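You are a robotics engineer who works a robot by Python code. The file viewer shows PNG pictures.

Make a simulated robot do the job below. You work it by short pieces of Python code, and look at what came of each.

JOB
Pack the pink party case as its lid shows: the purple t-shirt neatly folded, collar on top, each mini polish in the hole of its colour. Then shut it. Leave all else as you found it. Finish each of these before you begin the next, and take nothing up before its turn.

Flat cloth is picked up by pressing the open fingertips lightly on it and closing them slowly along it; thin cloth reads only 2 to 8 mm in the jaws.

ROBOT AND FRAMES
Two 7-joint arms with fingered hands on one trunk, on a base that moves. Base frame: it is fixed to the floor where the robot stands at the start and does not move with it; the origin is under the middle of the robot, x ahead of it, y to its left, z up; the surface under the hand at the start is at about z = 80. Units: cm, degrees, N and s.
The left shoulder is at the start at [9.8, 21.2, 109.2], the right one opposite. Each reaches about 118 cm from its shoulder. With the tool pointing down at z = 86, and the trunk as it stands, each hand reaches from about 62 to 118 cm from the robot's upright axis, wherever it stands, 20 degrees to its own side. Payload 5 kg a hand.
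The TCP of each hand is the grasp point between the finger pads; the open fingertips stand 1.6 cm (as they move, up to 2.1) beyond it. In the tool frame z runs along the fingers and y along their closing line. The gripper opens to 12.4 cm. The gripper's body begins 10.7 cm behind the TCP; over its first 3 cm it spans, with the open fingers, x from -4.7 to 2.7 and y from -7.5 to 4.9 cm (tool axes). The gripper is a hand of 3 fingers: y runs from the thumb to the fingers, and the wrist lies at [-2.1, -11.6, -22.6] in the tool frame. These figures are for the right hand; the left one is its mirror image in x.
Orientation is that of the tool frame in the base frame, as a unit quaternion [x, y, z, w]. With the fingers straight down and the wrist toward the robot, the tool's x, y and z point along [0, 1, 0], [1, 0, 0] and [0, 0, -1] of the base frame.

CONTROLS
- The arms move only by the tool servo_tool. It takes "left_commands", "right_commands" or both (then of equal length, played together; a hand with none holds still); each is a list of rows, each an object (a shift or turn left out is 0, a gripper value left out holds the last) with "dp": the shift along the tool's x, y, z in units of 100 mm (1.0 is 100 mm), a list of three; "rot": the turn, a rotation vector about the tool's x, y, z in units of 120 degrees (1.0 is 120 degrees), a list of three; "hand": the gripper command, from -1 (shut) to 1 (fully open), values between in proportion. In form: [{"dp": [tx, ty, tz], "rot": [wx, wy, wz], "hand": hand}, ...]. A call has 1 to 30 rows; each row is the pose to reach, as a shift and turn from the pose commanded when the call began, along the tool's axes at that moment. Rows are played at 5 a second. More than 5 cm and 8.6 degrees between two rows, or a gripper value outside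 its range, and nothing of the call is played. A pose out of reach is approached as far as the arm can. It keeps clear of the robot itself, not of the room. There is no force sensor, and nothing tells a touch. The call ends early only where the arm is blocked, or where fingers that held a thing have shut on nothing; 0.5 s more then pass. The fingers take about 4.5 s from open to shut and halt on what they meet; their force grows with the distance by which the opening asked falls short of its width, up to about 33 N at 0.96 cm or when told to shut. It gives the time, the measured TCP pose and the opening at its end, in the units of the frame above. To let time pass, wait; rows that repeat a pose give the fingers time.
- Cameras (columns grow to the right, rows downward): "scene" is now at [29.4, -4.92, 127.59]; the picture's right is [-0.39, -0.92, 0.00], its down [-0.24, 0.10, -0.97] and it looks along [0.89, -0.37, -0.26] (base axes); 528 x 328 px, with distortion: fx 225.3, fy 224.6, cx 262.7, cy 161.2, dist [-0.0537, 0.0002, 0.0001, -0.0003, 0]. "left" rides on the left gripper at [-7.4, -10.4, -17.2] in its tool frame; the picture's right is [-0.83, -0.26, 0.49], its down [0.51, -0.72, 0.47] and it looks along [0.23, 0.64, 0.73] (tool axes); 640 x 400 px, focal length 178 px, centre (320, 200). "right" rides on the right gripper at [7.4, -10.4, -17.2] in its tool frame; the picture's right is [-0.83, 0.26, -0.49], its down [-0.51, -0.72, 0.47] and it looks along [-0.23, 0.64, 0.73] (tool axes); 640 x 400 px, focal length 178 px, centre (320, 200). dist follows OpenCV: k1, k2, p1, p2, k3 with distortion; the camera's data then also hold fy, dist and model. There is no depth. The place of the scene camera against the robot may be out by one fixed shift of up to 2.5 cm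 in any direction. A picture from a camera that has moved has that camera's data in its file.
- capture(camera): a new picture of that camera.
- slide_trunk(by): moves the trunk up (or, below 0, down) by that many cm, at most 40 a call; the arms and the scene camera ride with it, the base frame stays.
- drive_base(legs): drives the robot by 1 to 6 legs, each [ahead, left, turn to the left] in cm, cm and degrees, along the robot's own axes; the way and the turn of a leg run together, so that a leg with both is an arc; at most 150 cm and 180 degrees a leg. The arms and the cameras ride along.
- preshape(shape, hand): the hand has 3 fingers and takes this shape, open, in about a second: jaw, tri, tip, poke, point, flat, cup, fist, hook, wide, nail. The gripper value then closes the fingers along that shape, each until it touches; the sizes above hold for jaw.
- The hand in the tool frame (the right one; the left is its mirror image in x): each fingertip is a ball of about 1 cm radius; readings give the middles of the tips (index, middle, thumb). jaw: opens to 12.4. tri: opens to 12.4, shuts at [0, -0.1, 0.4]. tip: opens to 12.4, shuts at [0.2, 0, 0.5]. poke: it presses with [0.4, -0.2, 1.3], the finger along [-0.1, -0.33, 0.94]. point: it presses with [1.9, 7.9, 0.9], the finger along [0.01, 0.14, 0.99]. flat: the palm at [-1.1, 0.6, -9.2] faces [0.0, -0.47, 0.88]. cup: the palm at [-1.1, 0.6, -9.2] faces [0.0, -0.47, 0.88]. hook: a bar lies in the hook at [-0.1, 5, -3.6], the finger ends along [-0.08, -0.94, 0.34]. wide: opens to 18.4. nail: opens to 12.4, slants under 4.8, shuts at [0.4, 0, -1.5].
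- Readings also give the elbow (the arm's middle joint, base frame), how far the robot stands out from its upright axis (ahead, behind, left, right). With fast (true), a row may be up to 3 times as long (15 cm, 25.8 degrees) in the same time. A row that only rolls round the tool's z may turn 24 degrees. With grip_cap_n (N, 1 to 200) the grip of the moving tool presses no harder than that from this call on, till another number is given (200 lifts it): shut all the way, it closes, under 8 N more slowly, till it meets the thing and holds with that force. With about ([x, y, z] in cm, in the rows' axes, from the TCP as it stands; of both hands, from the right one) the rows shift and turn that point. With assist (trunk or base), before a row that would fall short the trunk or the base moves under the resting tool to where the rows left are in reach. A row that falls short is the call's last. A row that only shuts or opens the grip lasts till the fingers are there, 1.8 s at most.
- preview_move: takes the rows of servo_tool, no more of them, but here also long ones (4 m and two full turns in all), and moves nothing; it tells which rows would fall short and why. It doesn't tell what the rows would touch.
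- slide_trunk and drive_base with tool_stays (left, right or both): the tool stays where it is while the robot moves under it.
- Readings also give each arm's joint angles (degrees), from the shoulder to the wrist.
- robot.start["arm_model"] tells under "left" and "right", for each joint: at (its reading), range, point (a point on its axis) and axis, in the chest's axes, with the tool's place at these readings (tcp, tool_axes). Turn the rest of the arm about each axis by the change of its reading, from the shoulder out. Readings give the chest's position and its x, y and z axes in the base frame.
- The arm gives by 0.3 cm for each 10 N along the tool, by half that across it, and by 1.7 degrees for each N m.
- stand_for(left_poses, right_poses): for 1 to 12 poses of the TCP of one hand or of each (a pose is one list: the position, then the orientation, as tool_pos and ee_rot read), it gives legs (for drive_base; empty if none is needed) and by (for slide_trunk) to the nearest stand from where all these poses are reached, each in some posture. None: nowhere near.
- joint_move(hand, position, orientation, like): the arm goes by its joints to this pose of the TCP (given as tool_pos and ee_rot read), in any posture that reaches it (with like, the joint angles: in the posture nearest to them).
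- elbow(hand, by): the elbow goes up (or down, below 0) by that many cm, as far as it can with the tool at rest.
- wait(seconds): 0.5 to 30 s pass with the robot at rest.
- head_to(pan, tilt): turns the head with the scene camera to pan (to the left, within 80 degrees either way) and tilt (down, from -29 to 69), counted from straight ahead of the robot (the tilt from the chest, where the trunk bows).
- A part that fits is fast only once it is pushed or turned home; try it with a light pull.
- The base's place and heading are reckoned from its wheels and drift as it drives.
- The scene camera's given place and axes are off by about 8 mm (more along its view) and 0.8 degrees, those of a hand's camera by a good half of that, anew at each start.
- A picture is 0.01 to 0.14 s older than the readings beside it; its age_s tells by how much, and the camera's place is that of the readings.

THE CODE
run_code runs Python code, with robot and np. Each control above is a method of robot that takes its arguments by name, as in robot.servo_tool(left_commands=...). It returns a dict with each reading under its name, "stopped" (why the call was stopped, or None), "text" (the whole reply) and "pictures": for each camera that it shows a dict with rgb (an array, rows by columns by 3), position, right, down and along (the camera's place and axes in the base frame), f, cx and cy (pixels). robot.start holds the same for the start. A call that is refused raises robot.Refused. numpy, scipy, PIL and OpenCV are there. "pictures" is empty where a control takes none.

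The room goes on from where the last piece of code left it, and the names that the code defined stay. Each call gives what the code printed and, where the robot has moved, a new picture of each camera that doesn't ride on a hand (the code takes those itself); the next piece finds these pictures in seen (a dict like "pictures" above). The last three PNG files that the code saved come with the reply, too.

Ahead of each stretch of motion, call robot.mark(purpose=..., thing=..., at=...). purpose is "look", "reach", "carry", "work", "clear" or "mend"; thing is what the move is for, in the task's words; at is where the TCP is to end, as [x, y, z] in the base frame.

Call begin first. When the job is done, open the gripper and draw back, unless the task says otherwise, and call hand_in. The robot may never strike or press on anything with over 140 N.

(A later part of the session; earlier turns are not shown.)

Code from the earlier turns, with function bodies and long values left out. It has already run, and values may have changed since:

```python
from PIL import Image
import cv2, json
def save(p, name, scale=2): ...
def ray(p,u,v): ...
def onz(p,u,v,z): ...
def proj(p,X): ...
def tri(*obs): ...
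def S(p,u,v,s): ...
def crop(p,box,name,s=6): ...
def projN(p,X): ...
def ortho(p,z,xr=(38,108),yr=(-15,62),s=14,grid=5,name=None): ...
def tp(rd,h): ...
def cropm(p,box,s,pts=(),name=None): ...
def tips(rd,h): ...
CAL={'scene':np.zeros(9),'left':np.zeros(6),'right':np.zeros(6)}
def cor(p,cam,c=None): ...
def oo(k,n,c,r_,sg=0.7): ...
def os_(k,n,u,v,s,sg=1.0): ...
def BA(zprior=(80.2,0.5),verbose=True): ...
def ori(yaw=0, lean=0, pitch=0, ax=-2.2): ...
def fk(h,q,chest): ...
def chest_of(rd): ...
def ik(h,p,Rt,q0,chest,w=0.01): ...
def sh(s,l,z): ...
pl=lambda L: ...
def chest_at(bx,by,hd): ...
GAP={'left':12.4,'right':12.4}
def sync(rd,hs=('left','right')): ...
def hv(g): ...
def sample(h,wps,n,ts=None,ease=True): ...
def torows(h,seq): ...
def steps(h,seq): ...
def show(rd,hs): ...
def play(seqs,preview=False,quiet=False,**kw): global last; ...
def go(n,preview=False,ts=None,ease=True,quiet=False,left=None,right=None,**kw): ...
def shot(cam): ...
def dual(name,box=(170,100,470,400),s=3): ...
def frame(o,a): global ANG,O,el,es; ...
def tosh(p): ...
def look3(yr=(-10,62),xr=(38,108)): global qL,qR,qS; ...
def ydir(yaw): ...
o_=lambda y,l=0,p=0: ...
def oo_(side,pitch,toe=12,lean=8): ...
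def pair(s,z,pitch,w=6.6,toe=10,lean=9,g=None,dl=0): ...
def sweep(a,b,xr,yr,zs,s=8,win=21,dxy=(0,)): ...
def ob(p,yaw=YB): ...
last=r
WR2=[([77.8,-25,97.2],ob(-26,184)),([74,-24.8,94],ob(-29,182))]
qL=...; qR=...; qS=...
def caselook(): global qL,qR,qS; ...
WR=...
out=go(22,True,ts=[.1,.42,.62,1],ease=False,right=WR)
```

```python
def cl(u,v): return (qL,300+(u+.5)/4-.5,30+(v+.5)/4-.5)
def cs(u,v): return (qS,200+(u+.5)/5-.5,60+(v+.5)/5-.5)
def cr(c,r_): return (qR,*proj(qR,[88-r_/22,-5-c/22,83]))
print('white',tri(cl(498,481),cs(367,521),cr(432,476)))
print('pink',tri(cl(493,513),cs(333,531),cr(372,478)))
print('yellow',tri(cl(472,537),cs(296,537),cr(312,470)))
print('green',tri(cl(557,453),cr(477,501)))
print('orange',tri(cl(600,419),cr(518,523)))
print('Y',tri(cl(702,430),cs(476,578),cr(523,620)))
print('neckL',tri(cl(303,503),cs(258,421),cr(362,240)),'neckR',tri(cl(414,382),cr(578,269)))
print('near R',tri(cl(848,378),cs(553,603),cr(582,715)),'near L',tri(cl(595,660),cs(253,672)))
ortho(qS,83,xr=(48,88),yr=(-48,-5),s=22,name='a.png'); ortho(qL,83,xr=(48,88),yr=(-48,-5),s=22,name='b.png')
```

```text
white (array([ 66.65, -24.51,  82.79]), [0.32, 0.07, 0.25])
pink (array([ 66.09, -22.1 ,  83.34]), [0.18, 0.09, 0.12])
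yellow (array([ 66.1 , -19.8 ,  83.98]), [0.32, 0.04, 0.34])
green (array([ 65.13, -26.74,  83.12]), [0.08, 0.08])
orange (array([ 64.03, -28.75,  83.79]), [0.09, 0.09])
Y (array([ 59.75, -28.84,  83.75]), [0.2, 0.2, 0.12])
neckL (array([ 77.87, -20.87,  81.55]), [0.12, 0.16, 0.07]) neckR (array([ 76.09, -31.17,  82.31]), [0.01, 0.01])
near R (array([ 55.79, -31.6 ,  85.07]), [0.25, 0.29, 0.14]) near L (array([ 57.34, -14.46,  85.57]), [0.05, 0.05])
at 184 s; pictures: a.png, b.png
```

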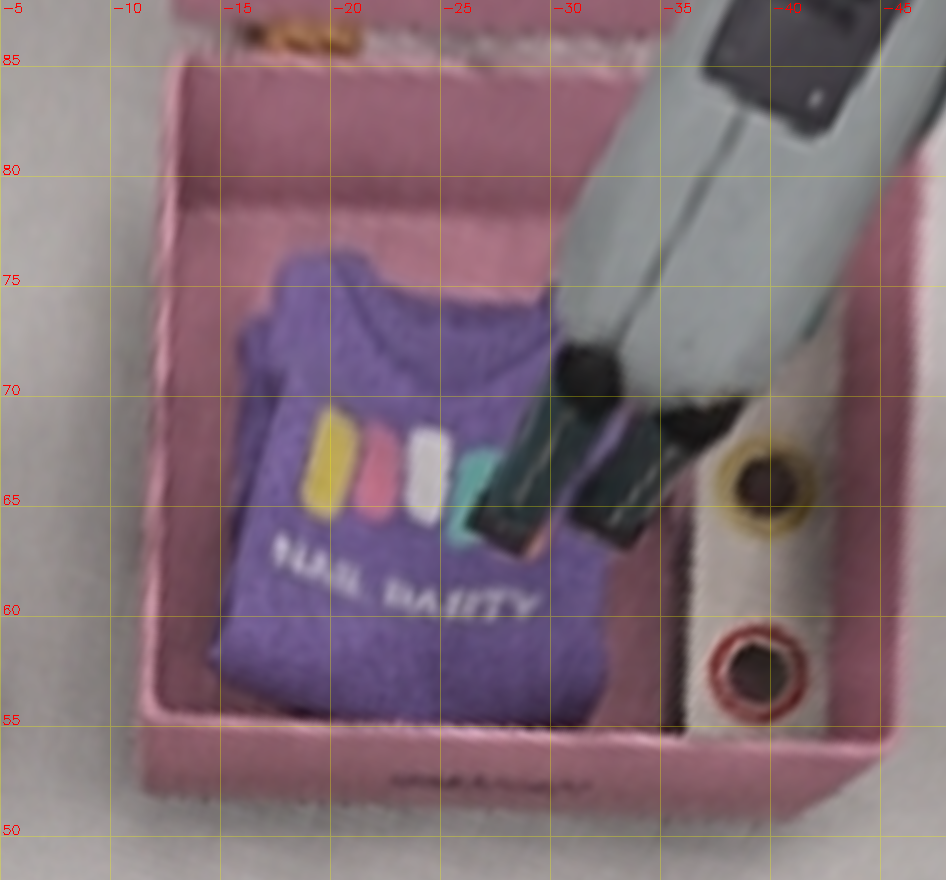

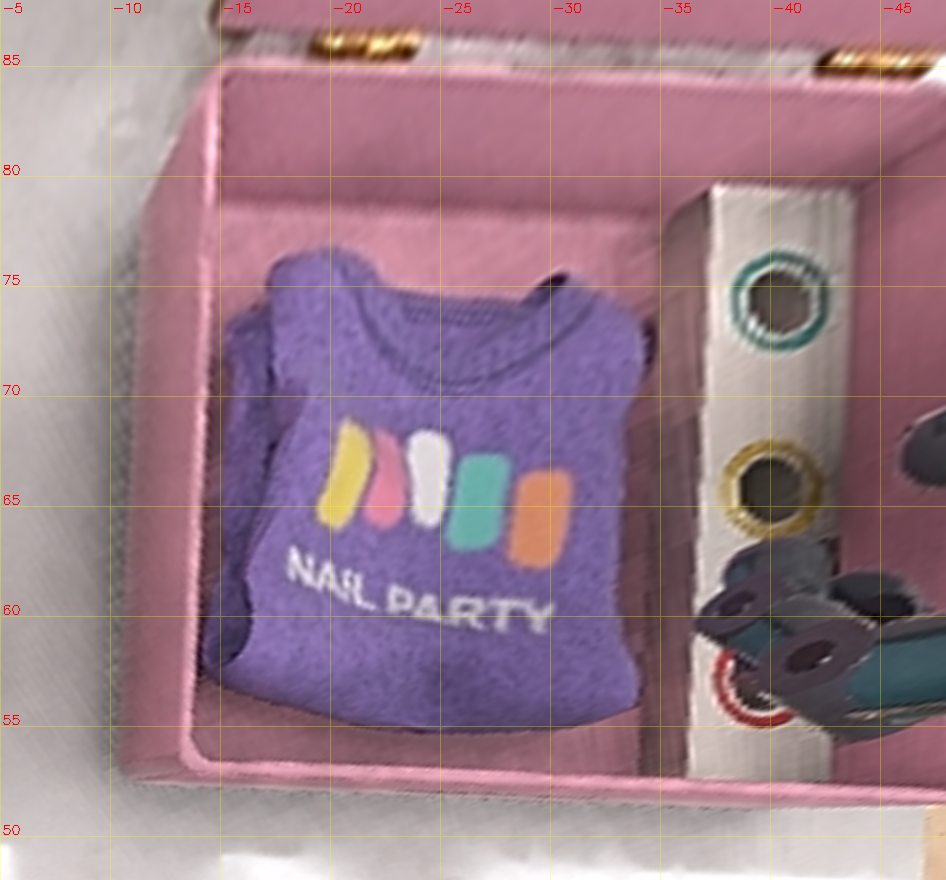

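```python
zm,cm_=sweep(qL,qR,(53,79),(-35,-13),np.arange(80.5,87,0.1),dxy=(-0.25,0,0.25),win=25)
print('y:',-13-np.arange(8,176,16)/8)
for i in range(8,208,16): print(79-i/8,np.where(cm_[i,8::16]>0.3,zm[i,8::16],np.nan).round(1))
cropm(qL,(360,100,530,220),8,(),'a.png'); cropm(qR,(130,200,400,400),5,(),'b.png')
```

```text
y: [-14. -16. -18. -20. -22. -24. -26. -28. -30. -32. -34.]
78.0 [81.6 83.  82.1 83.  82.3 82.5 82.6 82.4 82.4 82.4 82.3]
76.0 [ nan 82.3 82.1 83.2 81.6 81.3 81.3 81.5 81.9 82.4 83.3]
74.0 [86.3 82.1 80.7 83.2  nan  nan 81.6 81.7 83.9  nan 83.3]
72.0 [86.1 85.8 83.2 83.1 83.  82.9 82.7 83.1 83.9 83.6 83.4]
70.0 [80.6 85.8  nan 86.7 83.  83.  82.5 83.5 83.6 83.6 83.4]
68.0 [ nan 85.9 84.8 84.8 84.1 82.8 82.6 83.5 83.7 86.9 85.2]
66.0 [ nan  nan  nan 81.9 81.6 82.9 82.7 83.5 84.  80.9 80.9]
64.0 [ nan  nan  nan  nan 81.4 82.8 82.7 83.6 84.1 85.7 83.3]
62.0 [ nan 82.9 83.5  nan 84.3 81.7 82.9 83.8 84.  83.4 83.4]
60.0 [ nan 81.3 81.3  nan  nan 82.9 82.9 83.7 83.9 83.8 80.9]
58.0 [80.5  nan 80.9  nan  nan 83.4 82.9 83.8 84.  84.9 82.5]
56.0 [86.5  nan  nan  nan 81.7 81.3 81.5 82.1 82.9 83.  82.5]
54.0 [ nan  nan  nan  nan  nan 86.9  nan  nan 82.4 82.6 82.5]
at 184 s; pictures: a.png, b.png
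```

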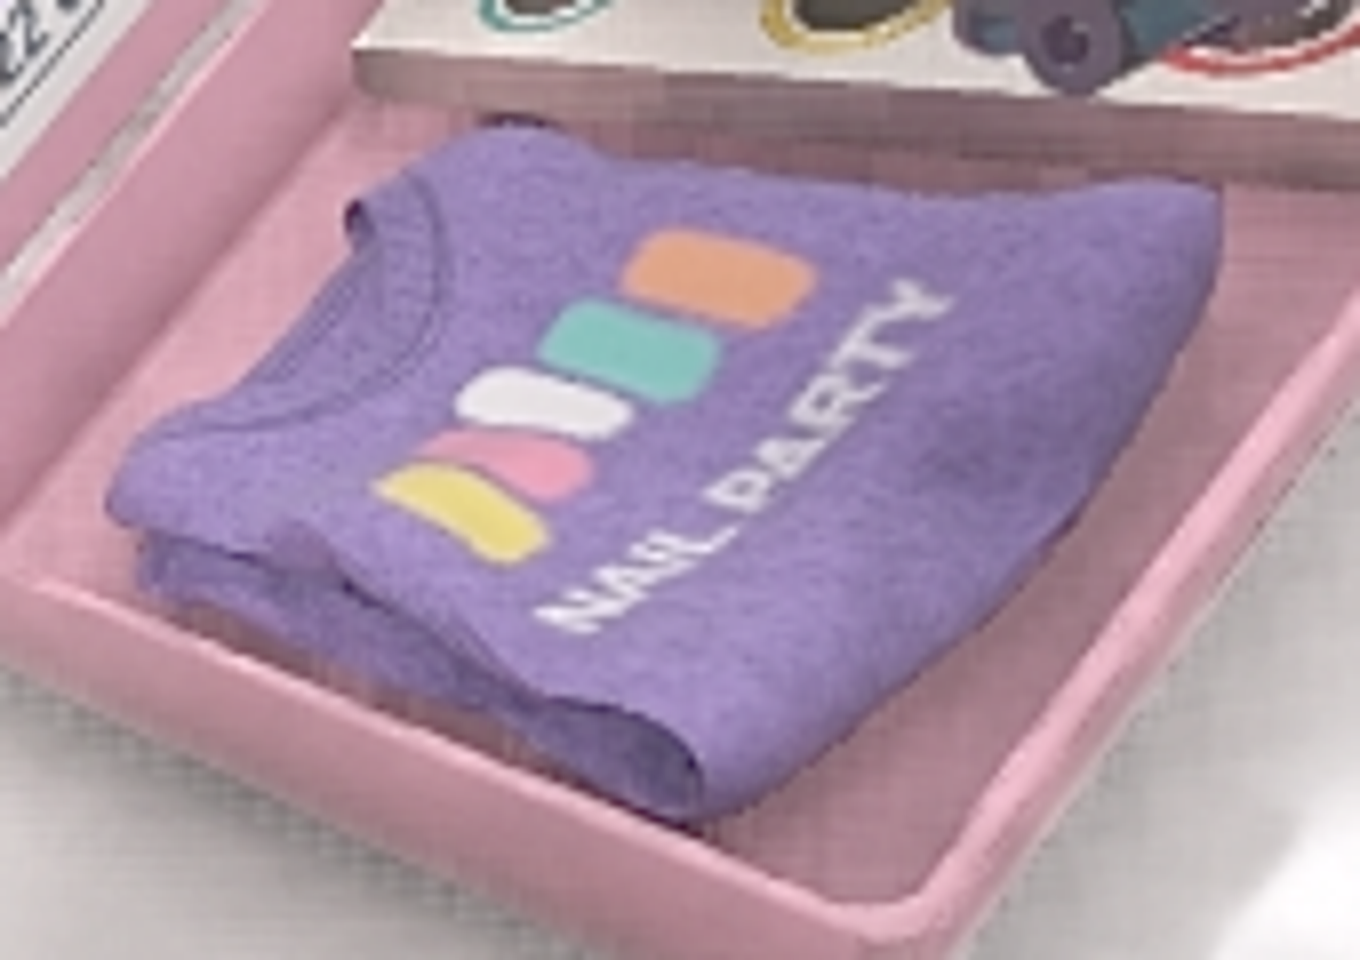

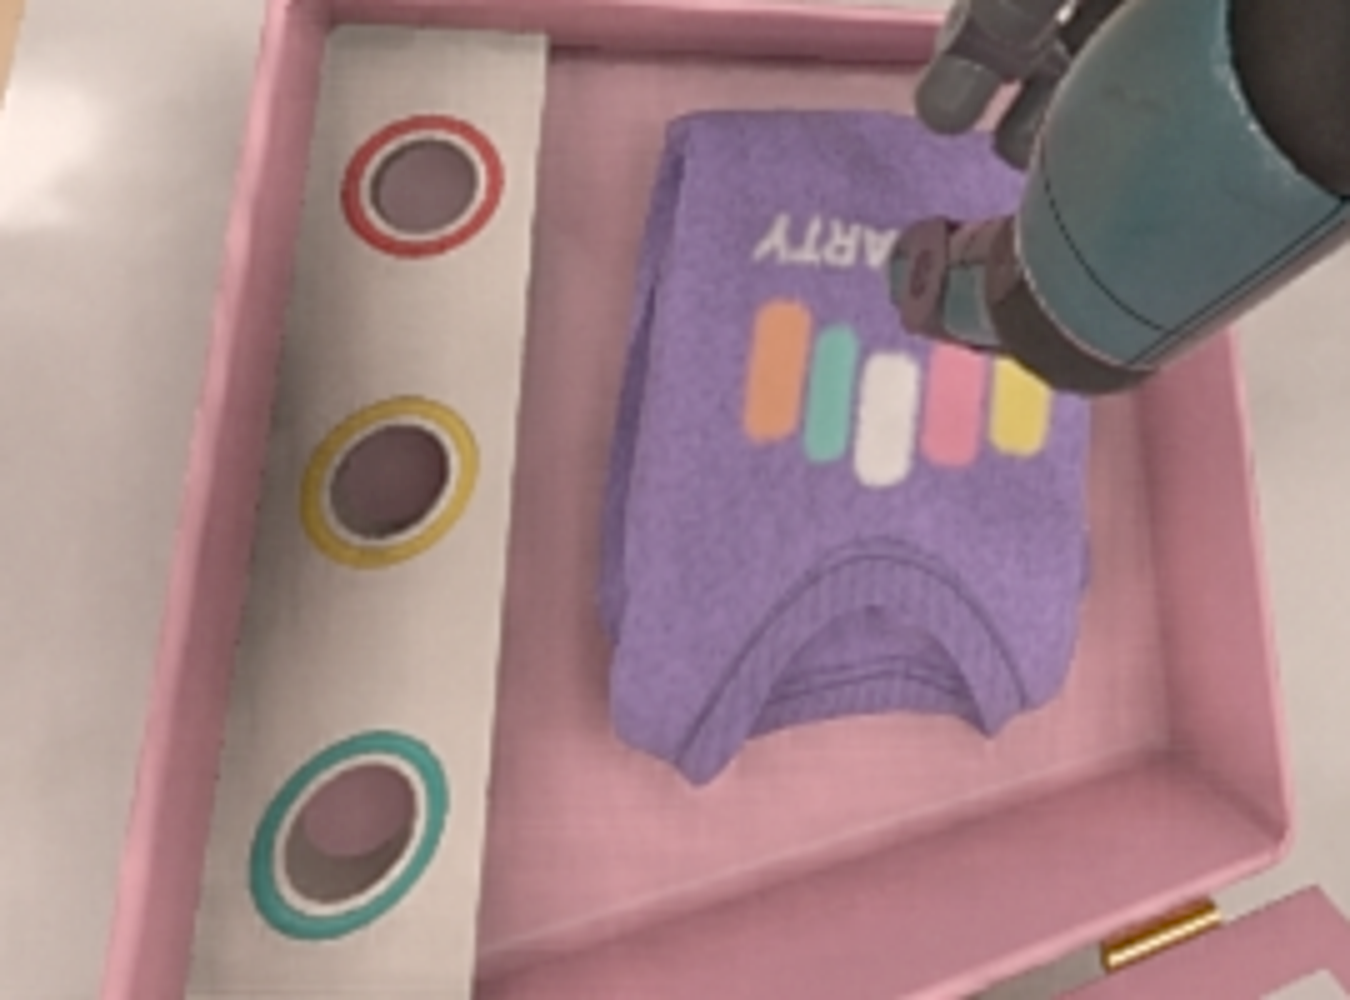

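```python
qS,pS=shot('scene'); qL,pL=shot('left'); qR,pR=shot('right')
save(pS,'a.png',2.5); save(pL,'b.png',2); save(pR,'c.png',2)
print(last['text'][:2500])
```

```text
clock: 183.6
left_tool_pos: [61.99, 4.47, 100.95]
left_ee_rot: [0.86, 0.511, 0.0, 0.001]
left_finger_gap: 4.45
left_shape: jaw
left_fingertips: [[-0.89, 3.16, 0.5], [1.58, 3.14, 0.43], [0.04, -3.28, 0.22]]
left_joint angles: [98.0, 54.3, -77.3, 135.4, 53.6, -73.0, 53.7]
left_elbow: [41.2, 54.38, 119.2]
right_tool_pos: [59.03, -27.04, 96.95]
right_ee_rot: [-0.496, 0.858, -0.114, 0.068]
right_finger_gap: 2.69
right_shape: jaw
right_fingertips: [[0.84, 2.02, 0.39], [-1.62, 2.26, 0.38], [0.02, -2.17, 0.27]]
right_joint angles: [107.6, 59.5, -88.7, 118.8, 106.5, -87.8, -91.3]
right_elbow: [39.22, -64.11, 123.91]
right joints allow a turn about the tool's z of: [110.0, -120.0]
trunk travel left (down, up): [-46.3, 10.1]
robot x, y, heading: [5.15, -3.71, 0.2]
stands out: [66.0, 26.0, 66.0, 68.0]
chest position: [9.93, -3.68, 127.87]
chest axes: [[0.9107, 0.0031, -0.4131], [-0.0034, 1.0, 0.0], [0.4131, 0.0014, 0.9107]]
head pan, tilt: [-20.0, 51.9]
at 184 s; pictures: a.png, b.png, c.png
```

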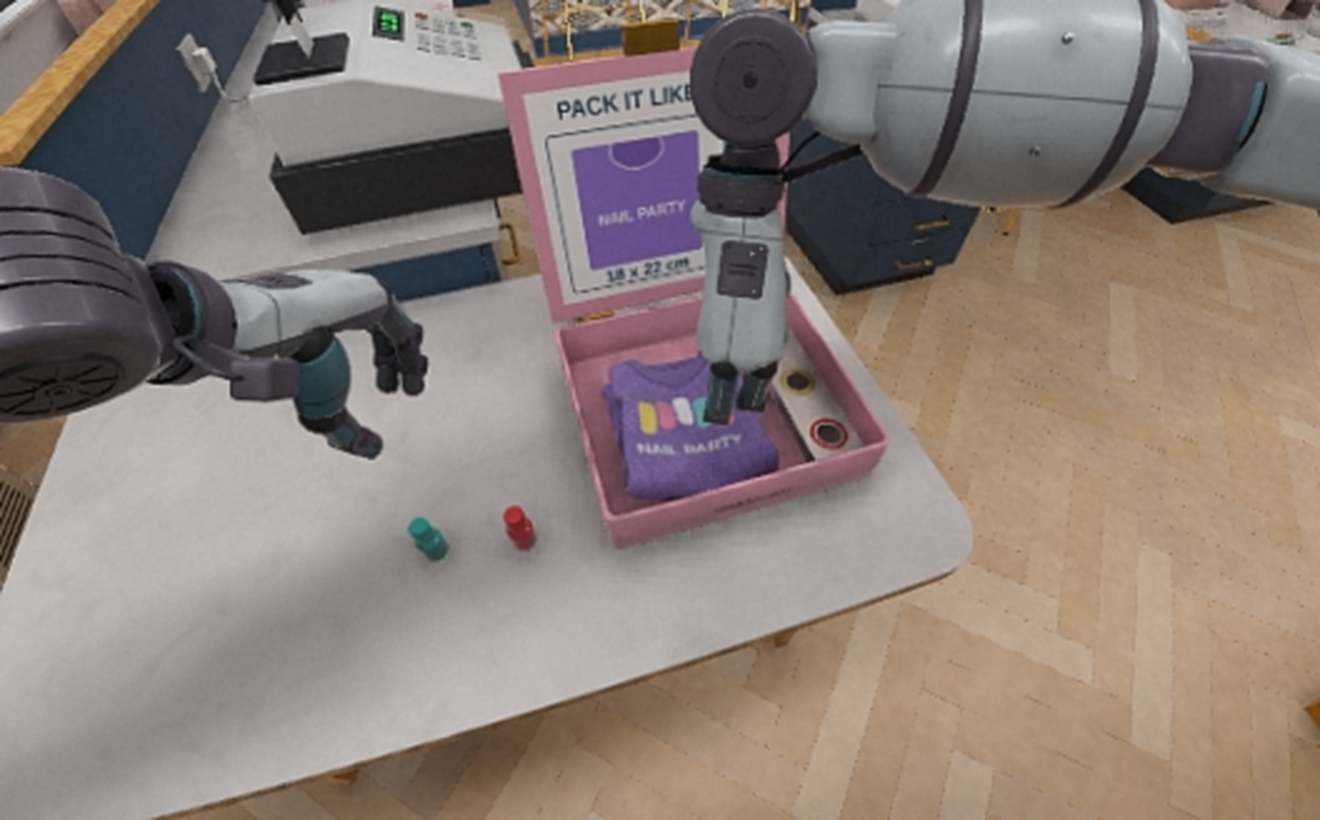

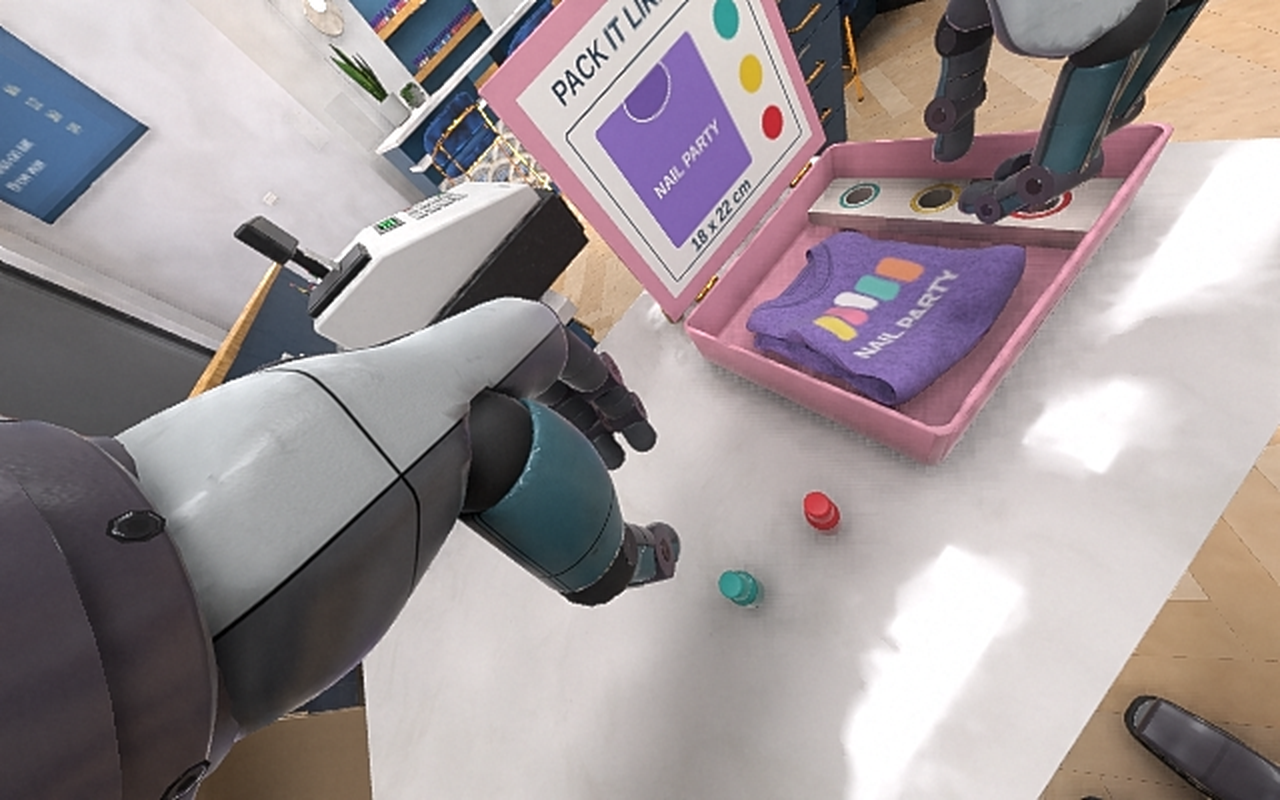

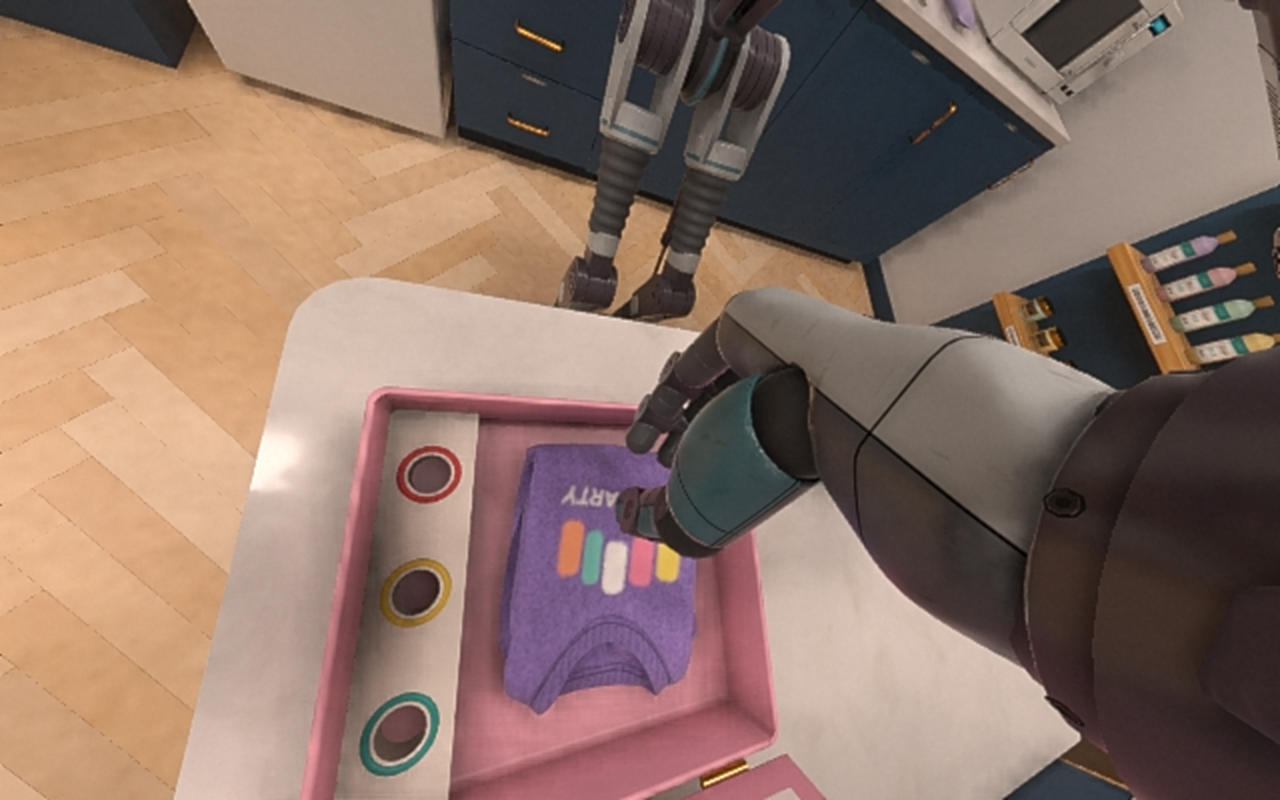

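```python
def avg(cam,n=6):
    q,p=shot(cam); acc=q['rgb'].astype(float)
    for i in range(n-1): acc+=shot(cam)[0]['rgb']
    q=dict(q); q['rgb']=(acc/n).astype(np.uint8); return q
qS=avg('scene'); qL=avg('left'); qR=avg('right')
cropm(qL,(345,232,435,312),12,name='a.png')
cropm(qS,(150,190,230,235),14,name='b.png')
cropm(qL,(300,130,380,190),12,name='c.png')
print(CAL)
for h in ('left','right'):
    print([ (j['range']) for j in robot.start['arm_model'][h]['joints']] if 'joints' in robot.start['arm_model'][h] else robot.start['arm_model'][h])
```

```text
{'scene': array([-0.243179  ,  0.17488496,  1.34649815, -0.21541985, -0.66457972,  0.01489007,  0.59114087, -1.20049583, -0.23458593]), 'left': array([-0.33242827, -0.49752266,  0.72405245,  0.01359984, -0.06915985, -0.30318183]), 'right': array([ 0.01600828,  0.04387559,  0.3009192 , -0.33437857, -0.19364689,  0.04559403])}
{'at': [145.94, 31.32, -75.69, 99.39, 76.96, -97.52, 65.07], 'range': [[-66.0, 170.0], [-23.0, 147.0], [-147.0, 147.0], [2.0, 144.0], [-164.0, 164.0], [-115.0, 115.0], [-172.0, 172.0]], 'point': [[2.0, 12.79, 0.0], [2.0, 21.17, 0.0], [8.87, 28.63, 10.16], [25.17, 43.07, 35.85], [26.88, 31.68, 44.8], [26.83, 4.61, 57.8], [32.08, 4.61, 56.14]], 'axis': [[0.0, -1.0, 0.0], [-0.8284, 0.0, 0.5601], [-0.4785, -0.5198, -0.7077], [0.8747, -0.2111, -0.4363], [0.0017, 0.9015, -0.4328], [-0.2748, -0.4157, -0.867], [-0.9534, 0.0013, 0.3016]], 'slides': [False, False, False, False, False, False, False], 'tcp': [49.34, 2.47, 46.13], 'tool_axes': [[0.0032, 1.0, 0.0056], [0.8147, -0.0058, 0.5799], [0.5799, 0.0027, -0.8147]]}
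{'at': [48.3, 105.54, 12.39, 110.88, 99.11, -72.97, 24.46], 'range': [[-66.0, 170.0], [-23.0, 147.0], [-147.0, 147.0], [2.0, 144.0], [-164.0, 164.0], [-115.0, 115.0], [-172.0, 172.0]], 'point': [[2.0, -12.8, 0.0], [2.0, -21.17, 0.0], [-0.87, -35.0, 2.56], [-5.79, -67.06, 11.64], [1.72, -64.61, 23.89], [17.76, -52.68, 46.3], [23.02, -52.67, 44.69]], 'axis': [[0.0, -1.0, 0.0], [-0.6653, 0.0, -0.7466], [-0.2, -0.9634, 0.1782], [-0.8453, 0.2617, 0.4658], [0.5342, 0.3971, 0.7463], [0.1237, -0.91, 0.3957], [0.956, 0.0024, -0.2932]], 'slides': [False, False, False, False, False, False, False], 'tcp': [40.37, -50.49, 34.84], 'tool_axes': [[-0.0025, 1.0, 0.0001], [0.8095, 0.0019, 0.5871], [0.5871, 0.0015, -0.8095]]}
at 184 s; pictures: a.png, b.png, c.png
```

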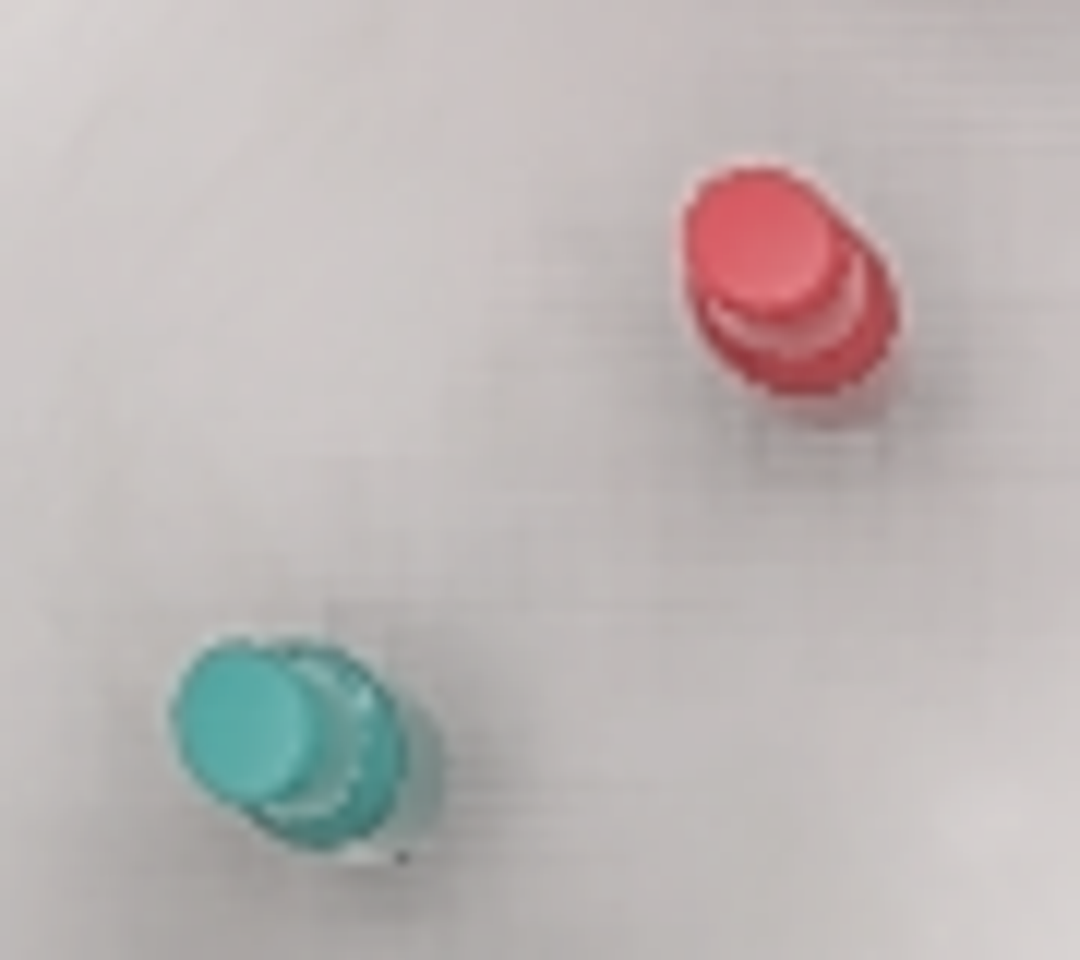

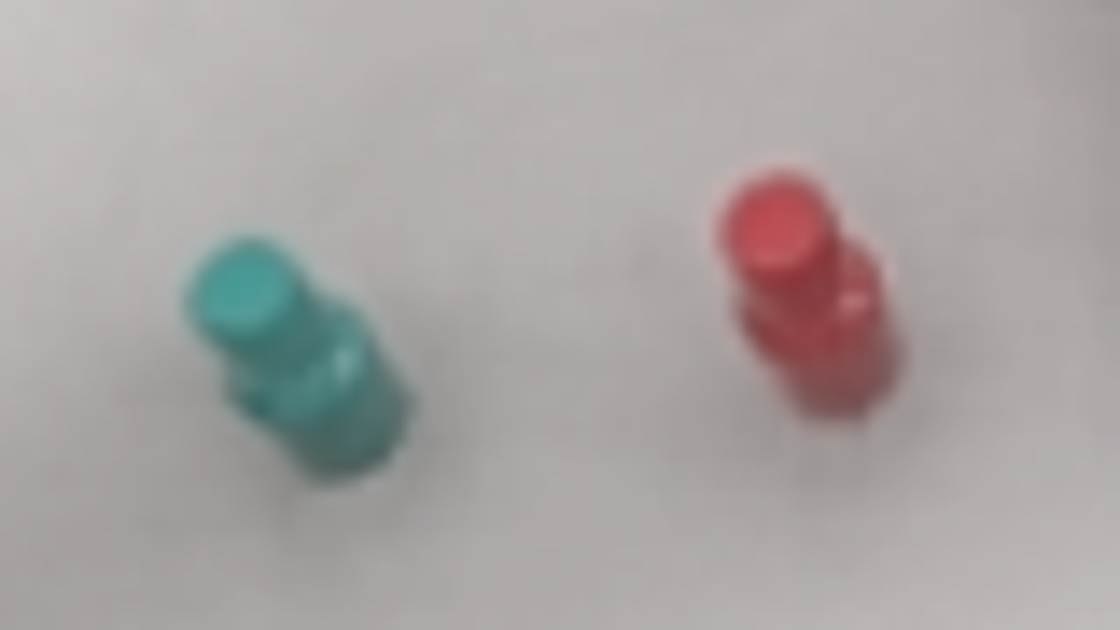

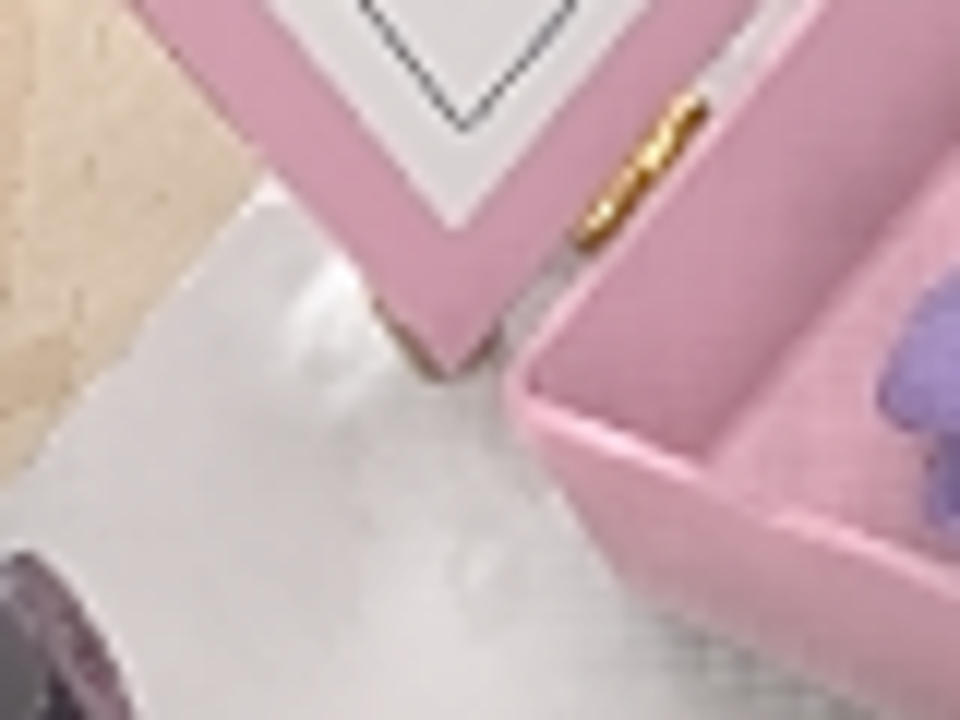

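```python
def C(q,box,s,u,v): return (q,box[0]+(u+.5)/s-.5,box[1]+(v+.5)/s-.5)
bL=(345,232); bS=(150,190)
print('teal cap',tri(C(qL,bL,12,240,723),C(qS,bS,14,243,290)))
print('red cap',tri(C(qL,bL,12,758,240),C(qS,bS,14,777,228)))
for z in (85.8,86.1,86.4): print(z,onz(*C(qL,bL,12,240,723),z),onz(*C(qL,bL,12,758,240),z))
print('bottoms',onz(*C(qL,bL,12,320,762),80.3),onz(*C(qL,bL,12,808,310),80.3))
print(qL['position'])
ch=chest_of(last)
np.set_printoptions(precision=1,suppress=True)
def tst(h,p,Rt,ch=ch,q0=None,lab=''):
    q0=last[h+'_joint angles'] if q0 is None else q0
    q,e=ik(h,np.array(p,float),Rt,q0,ch); x,M,J=fk(h,q,ch)
    print(lab,h,p,'err %.2f'%e,q,'elb',J[3],'wr',J[5]); return q
for yaw in (-30,0,10):
  for lean in (0,15):
    for p in ((59.4,6.7,85.3),(57.3,-39.6,85.3),(65.8,-40,85.3),(74.3,-40.3,85.3)):
        tst('left',p,ori(yaw,lean,0,ax=yaw),lab=f'y{yaw} l{lean}')
qr0=[48.3, 105.54, 12.39, 110.88, 99.11, -72.97, 24.46]
for yaw in (0,10,40):
    for p in ((59.4,6.7,85.3),(57.5,-2.5,85.3),(57.3,-39.6,85.3),(74.3,-40.3,85.3)):
        tst('right',p,ori(yaw,0,0,ax=yaw),lab=f'y{yaw}')
```

```text
teal cap (array([59.33,  6.92, 86.37]), [0.1, 0.1])
red cap (array([57.55, -2.44, 86.01]), [0.08, 0.08])
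85.8 [59.44947111  7.08476042 85.8       ] [57.54909038 -2.41373025 85.8       ]
86.1 [59.36286919  7.04403912 86.1       ] [57.48018806 -2.36598534 86.1       ]
86.4 [59.27626728  7.00331781 86.4       ] [57.41128575 -2.31824043 86.4       ]
bottoms [59.75177926  7.42451626 80.3       ] [57.69349322 -2.76392556 80.3       ]
[ 50.1511469    2.71257235 118.01057192]
y-30 l0 left (59.4, 6.7, 85.3) err 0.00 [ 81.7  57.5 -82.8 133.1  34.5 -62.   53.1] elb [ 35.9  56.  111.9] wr [ 50.4  14.3 107.9]
y-30 l0 left (57.3, -39.6, 85.3) err 0.00 [ 88.8  -2.6 -91.9 100.4  29.4 -82.6  73.5] elb [ 54.6  11.9 106.4] wr [ 48.3 -32.  107.9]
y-30 l0 left (65.8, -40, 85.3) err 0.00 [ 90.8  -2.6 -89.5  90.4  32.9 -75.2  66.3] elb [ 55.3  11.9 108. ] wr [ 56.8 -32.4 107.9]
y-30 l0 left (74.3, -40.3, 85.3) err 0.00 [ 92.6  -4.2 -87.5  78.3  37.1 -67.8  58.2] elb [ 55.8  10.6 109.6] wr [ 65.3 -32.7 107.9]
y-30 l15 left (59.4, 6.7, 85.3) err 0.00 [ 79.7  62.  -80.2 128.6  48.9 -46.5  48.4] elb [ 32.9  58.1 113. ] wr [ 53.3  19.3 106.5]
y-30 l15 left (57.3, -39.6, 85.3) err 0.00 [ 82.9   3.6 -86.3 103.   30.  -71.2  73.9] elb [ 52.7  17.1 102.2] wr [ 51.2 -27.  106.5]
y-30 l15 left (65.8, -40, 85.3) err 0.00 [ 86.    2.9 -84.3  92.5  36.  -64.1  66.7] elb [ 54.   16.5 104.5] wr [ 59.7 -27.4 106.5]
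y-30 l15 left (74.3, -40.3, 85.3) err 0.00 [ 88.8   0.7 -82.8  79.8  42.9 -57.4  57.8] elb [ 55.1  14.7 106.8] wr [ 68.2 -27.7 106.5]
y0 l0 left (59.4, 6.7, 85.3) err 0.00 [ 81.   50.6 -84.1 135.2  24.2 -86.3  84.1] elb [ 39.4  52.3 109.1] wr [ 47.8   8.8 107.9]
y0 l0 left (57.3, -39.6, 85.3) err 0.00 [  90.5   -9.7  -94.6   95.1   30.3 -100.5  101.2] elb [ 54.2   6.  107.9] wr [ 45.7 -37.5 107.9]
y0 l0 left (65.8, -40, 85.3) err 0.00 [ 91.8  -9.2 -91.7  85.7  30.7 -93.2  93.8] elb [ 54.7   6.4 109. ] wr [ 54.2 -37.9 107.9]
y0 l0 left (74.3, -40.3, 85.3) err 0.00 [ 93.2 -10.5 -89.4  73.8  31.8 -85.3  86.3] elb [ 55.    5.4 110.3] wr [ 62.7 -38.2 107.9]
y0 l15 left (59.4, 6.7, 85.3) err 0.00 [ 73.1  58.2 -76.9 135.5  24.7 -68.3  86.9] elb [ 33.3  56.4 109. ] wr [ 47.8  14.6 106.5]
y0 l15 left (57.3, -39.6, 85.3) err 0.00 [ 81.1  -2.6 -88.2 102.5  18.6 -92.8 102.2] elb [ 51.6  11.9 101. ] wr [ 45.7 -31.7 106.5]
y0 l15 left (65.8, -40, 85.3) err 0.00 [ 84.4  -2.4 -85.9  93.2  22.3 -84.7  97.3] elb [ 53.1  12.1 103.4] wr [ 54.2 -32.1 106.5]
y0 l15 left (74.3, -40.3, 85.3) err 0.00 [ 87.4  -3.6 -84.1  81.8  26.1 -76.4  91.5] elb [ 54.2  11.1 105.8] wr [ 62.7 -32.4 106.5]
y10 l0 left (59.4, 6.7, 85.3) err 0.00 [ 82.1  47.8 -85.5 134.8  24.  -94.3  93.8] elb [ 41.1  50.6 108.7] wr [ 47.6   6.8 107.9]
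y10 l0 left (57.3, -39.6, 85.3) err 0.00 [  91.6  -12.3  -95.6   92.2   33.4 -105.2  110.5] elb [ 54.    4.  108.9] wr [ 45.5 -39.5 107.9]
y10 l0 left (65.8, -40, 85.3) err 0.00 [ 92.5 -11.8 -92.5  82.7  32.5 -98.3 102.4] elb [ 54.4   4.4 109.7] wr [ 54.  -39.9 107.9]
y10 l0 left (74.3, -40.3, 85.3) err 0.00 [ 93.7 -13.1 -90.   70.6  32.5 -90.6  94.5] elb [ 54.5   3.3 110.8] wr [ 62.5 -40.2 107.9]
y10 l15 left (59.4, 6.7, 85.3) err 0.00 [ 72.1  55.5 -76.8 136.6  20.5 -77.7  96.6] elb [ 34.3  55.  107.5] wr [ 46.6  12.5 106.5]
y10 l15 left (57.3, -39.6, 85.3) err 0.00 [ 80.9  -5.3 -88.9 100.7  17.5 -99.8 110.6] elb [ 51.2   9.6 101. ] wr [ 44.5 -33.8 106.5]
y10 l15 left (65.8, -40, 85.3) err 0.00 [ 84.3  -4.9 -86.6  91.6  20.7 -91.5 106. ] elb [ 52.8  10.  103.5] wr [ 53.  -34.2 106.5]
y10 l15 left (74.3, -40.3, 85.3) err 0.00 [ 87.4  -6.  -84.8  80.5  23.9 -83.  100.7] elb [ 53.9   9.1 105.9] wr [ 61.5 -34.5 106.5]
y0 right (59.4, 6.7, 85.3) err 0.00 [  62.1   17.4  -66.7  123.     7.8 -107.2   70.1] elb [ 41.5 -35.9  91. ] wr [ 47.8   4.6 107.9]
y0 right (57.5, -2.5, 85.3) err 0.00 [  57.3   28.5  -61.9  132.1    9.6 -104.7   67.8] elb [ 37.  -44.8  91.4] wr [ 45.9  -4.6 107.9]
y0 right (57.3, -39.6, 85.3) err 0.00 [ 83.1  86.2 -88.2 134.3  30.2 -52.4  70.4] elb [ 17.8 -72.3 123.6] wr [ 45.7 -41.7 107.9]
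y0 right (74.3, -40.3, 85.3) err 0.00 [ 74.   69.9 -66.4 112.5  43.4 -55.6  52.3] elb [ 27.8 -68.6 115.5] wr [ 62.7 -42.4 107.9]
y10 right (59.4, 6.7, 85.3) err 0.00 [  62.3   20.   -66.   124.1   11.6 -100.5   62.5] elb [ 41.3 -38.   91.6] wr [ 48.4   2.6 107.9]
y10 right (57.5, -2.5, 85.3) err 0.00 [ 57.6  31.3 -61.2 132.7  14.  -97.4  60.4] elb [ 36.6 -47.   92.4] wr [ 46.5  -6.6 107.9]
y10 right (57.3, -39.6, 85.3) err 0.00 [ 85.4  87.6 -90.1 132.6  35.7 -44.4  57.6] elb [ 16.9 -72.5 124.3] wr [ 46.3 -43.7 107.9]
y10 right (74.3, -40.3, 85.3) err 0.00 [ 76.5  71.2 -69.2 110.7  50.8 -48.8  39.4] elb [ 27.5 -69.  116.6] wr [ 63.3 -44.4 107.9]
y40 right (59.4, 6.7, 85.3) err 0.00 [ 63.9  26.3 -63.7 123.8  28.2 -81.8  36.5] elb [ 41.3 -43.1  93.9] wr [ 51.9  -2.4 107.9]
y40 right (57.5, -2.5, 85.3) err 0.00 [ 60.3  38.5 -59.8 131.1  32.2 -77.4  34.4] elb [ 36.5 -52.1  96.2] wr [ 50.  -11.6 107.9]
y40 right (57.3, -39.6, 85.3) err 0.00 [ 89.3  88.2 -91.8 125.3  72.5 -31.8   0.8] elb [ 16.5 -72.5 124.8] wr [ 49.8 -48.7 107.9]
y40 right (74.3, -40.3, 85.3) err 0.00 [ 89.5  71.6 -83.1 102.6  86.  -38.9 -12.1] elb [ 28.9 -69.1 119.7] wr [ 66.8 -49.4 107.9]
at 184 s; pictures: none, as the robot has not moved
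```

```python
def planeview(q,p0,Rt,x0=0,yr=(-14,12),zr=(-16,4),s=36,name=None):
    ys=yr[0]+np.arange(int((yr[1]-yr[0])*s))/s; zs=zr[0]+np.arange(int((zr[1]-zr[0])*s))/s
    Y,Zz=np.meshgrid(ys,zs); P=np.stack([np.full_like(Y,x0),Y,Zz],-1)@Rt.as_matrix().T+p0
    u,v=projN(q,P); im=cv2.remap(q['rgb'],u.astype(np.float32),v.astype(np.float32),cv2.INTER_CUBIC); im=(255*(im/255.)**0.7).astype(np.uint8); ov=im.copy()
    for y in range(yr[0],yr[1]+1,2):
        c=int((y-yr[0])*s); cv2.line(ov,(c,0),(c,im.shape[0]),(255,255,0),1); cv2.putText(im,str(y),(c+2,12),0,0.45,(255,0,0),1)
    for z in range(zr[0],zr[1]+1,2):
        c=int((z-zr[0])*s); cv2.line(ov,(0,c),(im.shape[1],c),(255,255,0),1); cv2.putText(im,str(z),(2,c-2),0,0.45,(255,0,0),1)
    im=cv2.addWeighted(im,0.7,ov,0.3,0)
    if name: Image.fromarray(im).save(name)
    return im
p0,Rt=tp(last,'right'); print(Rt.inv().apply(qL['position']-p0))
planeview(qL,p0,Rt,0,name='a.png')
p0,Rt=tp(last,'left'); print(Rt.inv().apply(qS['position']-p0))
planeview(qS,p0,Rt,0,name='b.png')
ortho(qR,83.05,(48,86),(-48,-30),s=30,grid=2,name='c.png')
```

```text
[-21.4  16.2 -26.2]
[-27.3 -23.7 -36.9]
at 184 s; pictures: a.png, b.png, c.png
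```

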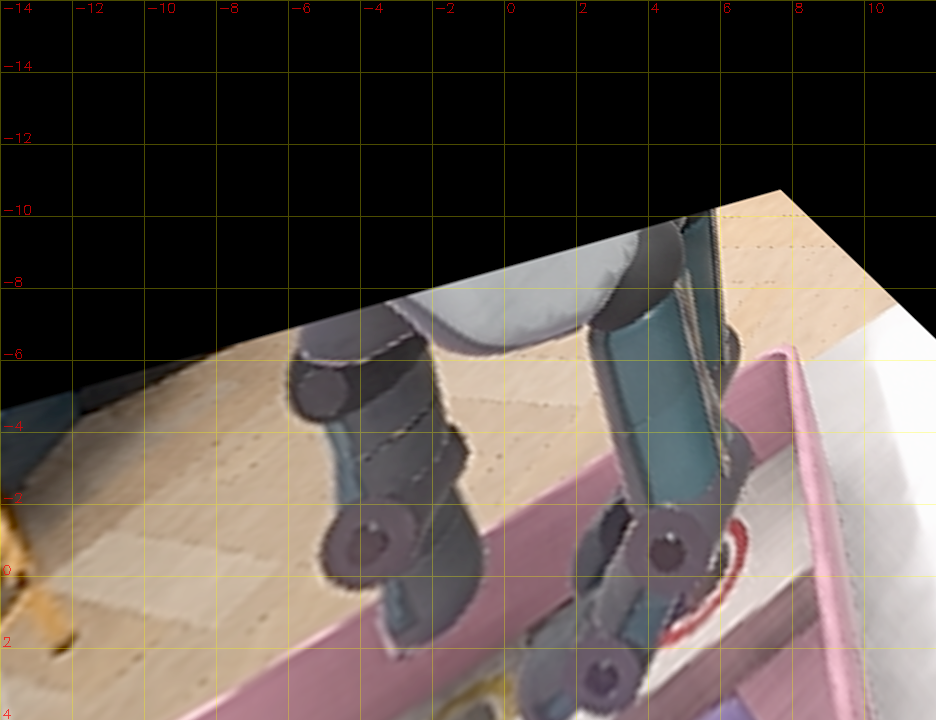

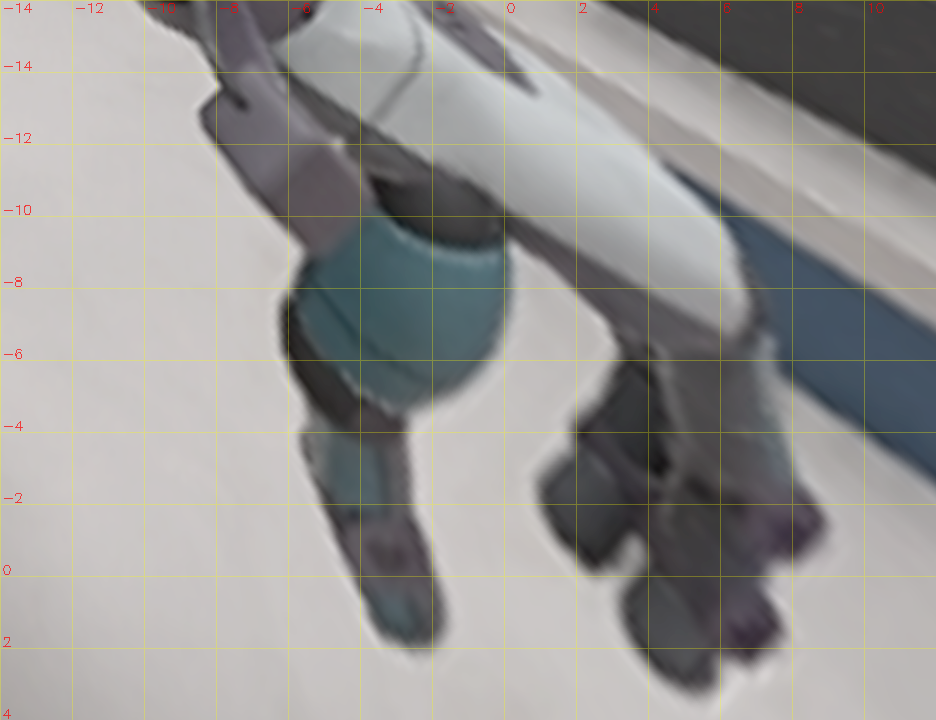

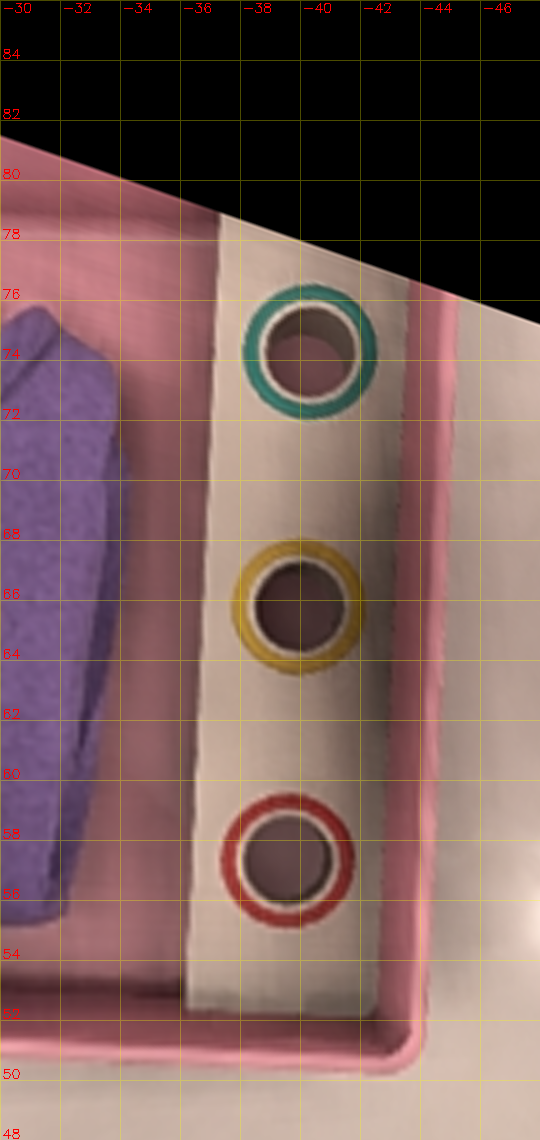

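```python
np.set_printoptions(precision=2,suppress=True)
Rg=ori(-25); cap=np.array([59.35,7.0,0]); 
def tcp_for(cap,Rg,z,off=(0.35,0.2,0.4)):
    p=np.array([cap[0],cap[1],z])-Rg.apply(off); return p
pt=tcp_for(cap,Rg,84.9); print(pt)
Lw=[(pt+[0,0,4.0],Rg,3.6)]
Rw=[((60,-42,101),ori(95),None),((60,-60,101),ori(30),None)]
out=go(20,True,left=Lw,right=Rw)
if 'every row' in out['text']:
    robot.mark(purpose='reach',thing='teal mini polish',at=list(map(float,pt)))
    go(20,left=Lw,right=Rw)
    qL=avg('left'); qR=avg('right'); qS=avg('scene')
    save(qL,'a.png',2); save(qR,'b.png',2)
    cropm(qL,(290,200,400,320),9,pts=[(59.35,7.0,86.1),(59.35,7.0,80.3)]+tips(last,'left'),name='c.png')
```

```text
[59.02  6.77 85.3 ]
{'left': array([0.8, 0.2]), 'right': array([2.1, 7.6])}
every row is in reach
left fingertips at the last pose, as now bent (base frame): [[61.5, 4.6, 88.8], [62.6, 6.8, 88.8], [56.1, 8.2, 89.0]]
right fingertips at the last pose, as now bent (base frame): [[61.3, -58.3, 100.6], [62.8, -60.3, 100.6], [58.1, -61.1, 100.7]]
t 188.1
left pos [59.07  6.77 89.31] err [0.05 0.   0.01] rerr [-0.2 -0.1 -0.1] gap 3.57 tips [[-0.92, 2.81, 0.55], [1.56, 2.79, 0.51], [0.03, -2.83, 0.44]] q [86.1, 57.7, -83.0, 136.5, 36.1, -67.7, 59.4] elb [36.9, 56.09, 113.9]
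right pos [ 59.98 -60.04 101.05] err [-0.02 -0.04  0.05] rerr [ 0.2  0.  -0.1] gap 2.35 tips [[0.87, 2.26, 0.5], [-1.58, 2.17, 0.45], [0.07, -2.44, 0.43]] q [105.2, 100.0, -86.5, 110.7, 104.6, -49.8, -25.0] elb [7.3, -72.6, 128.0]
at 188 s; pictures: scene, a.png, b.png, c.png
```

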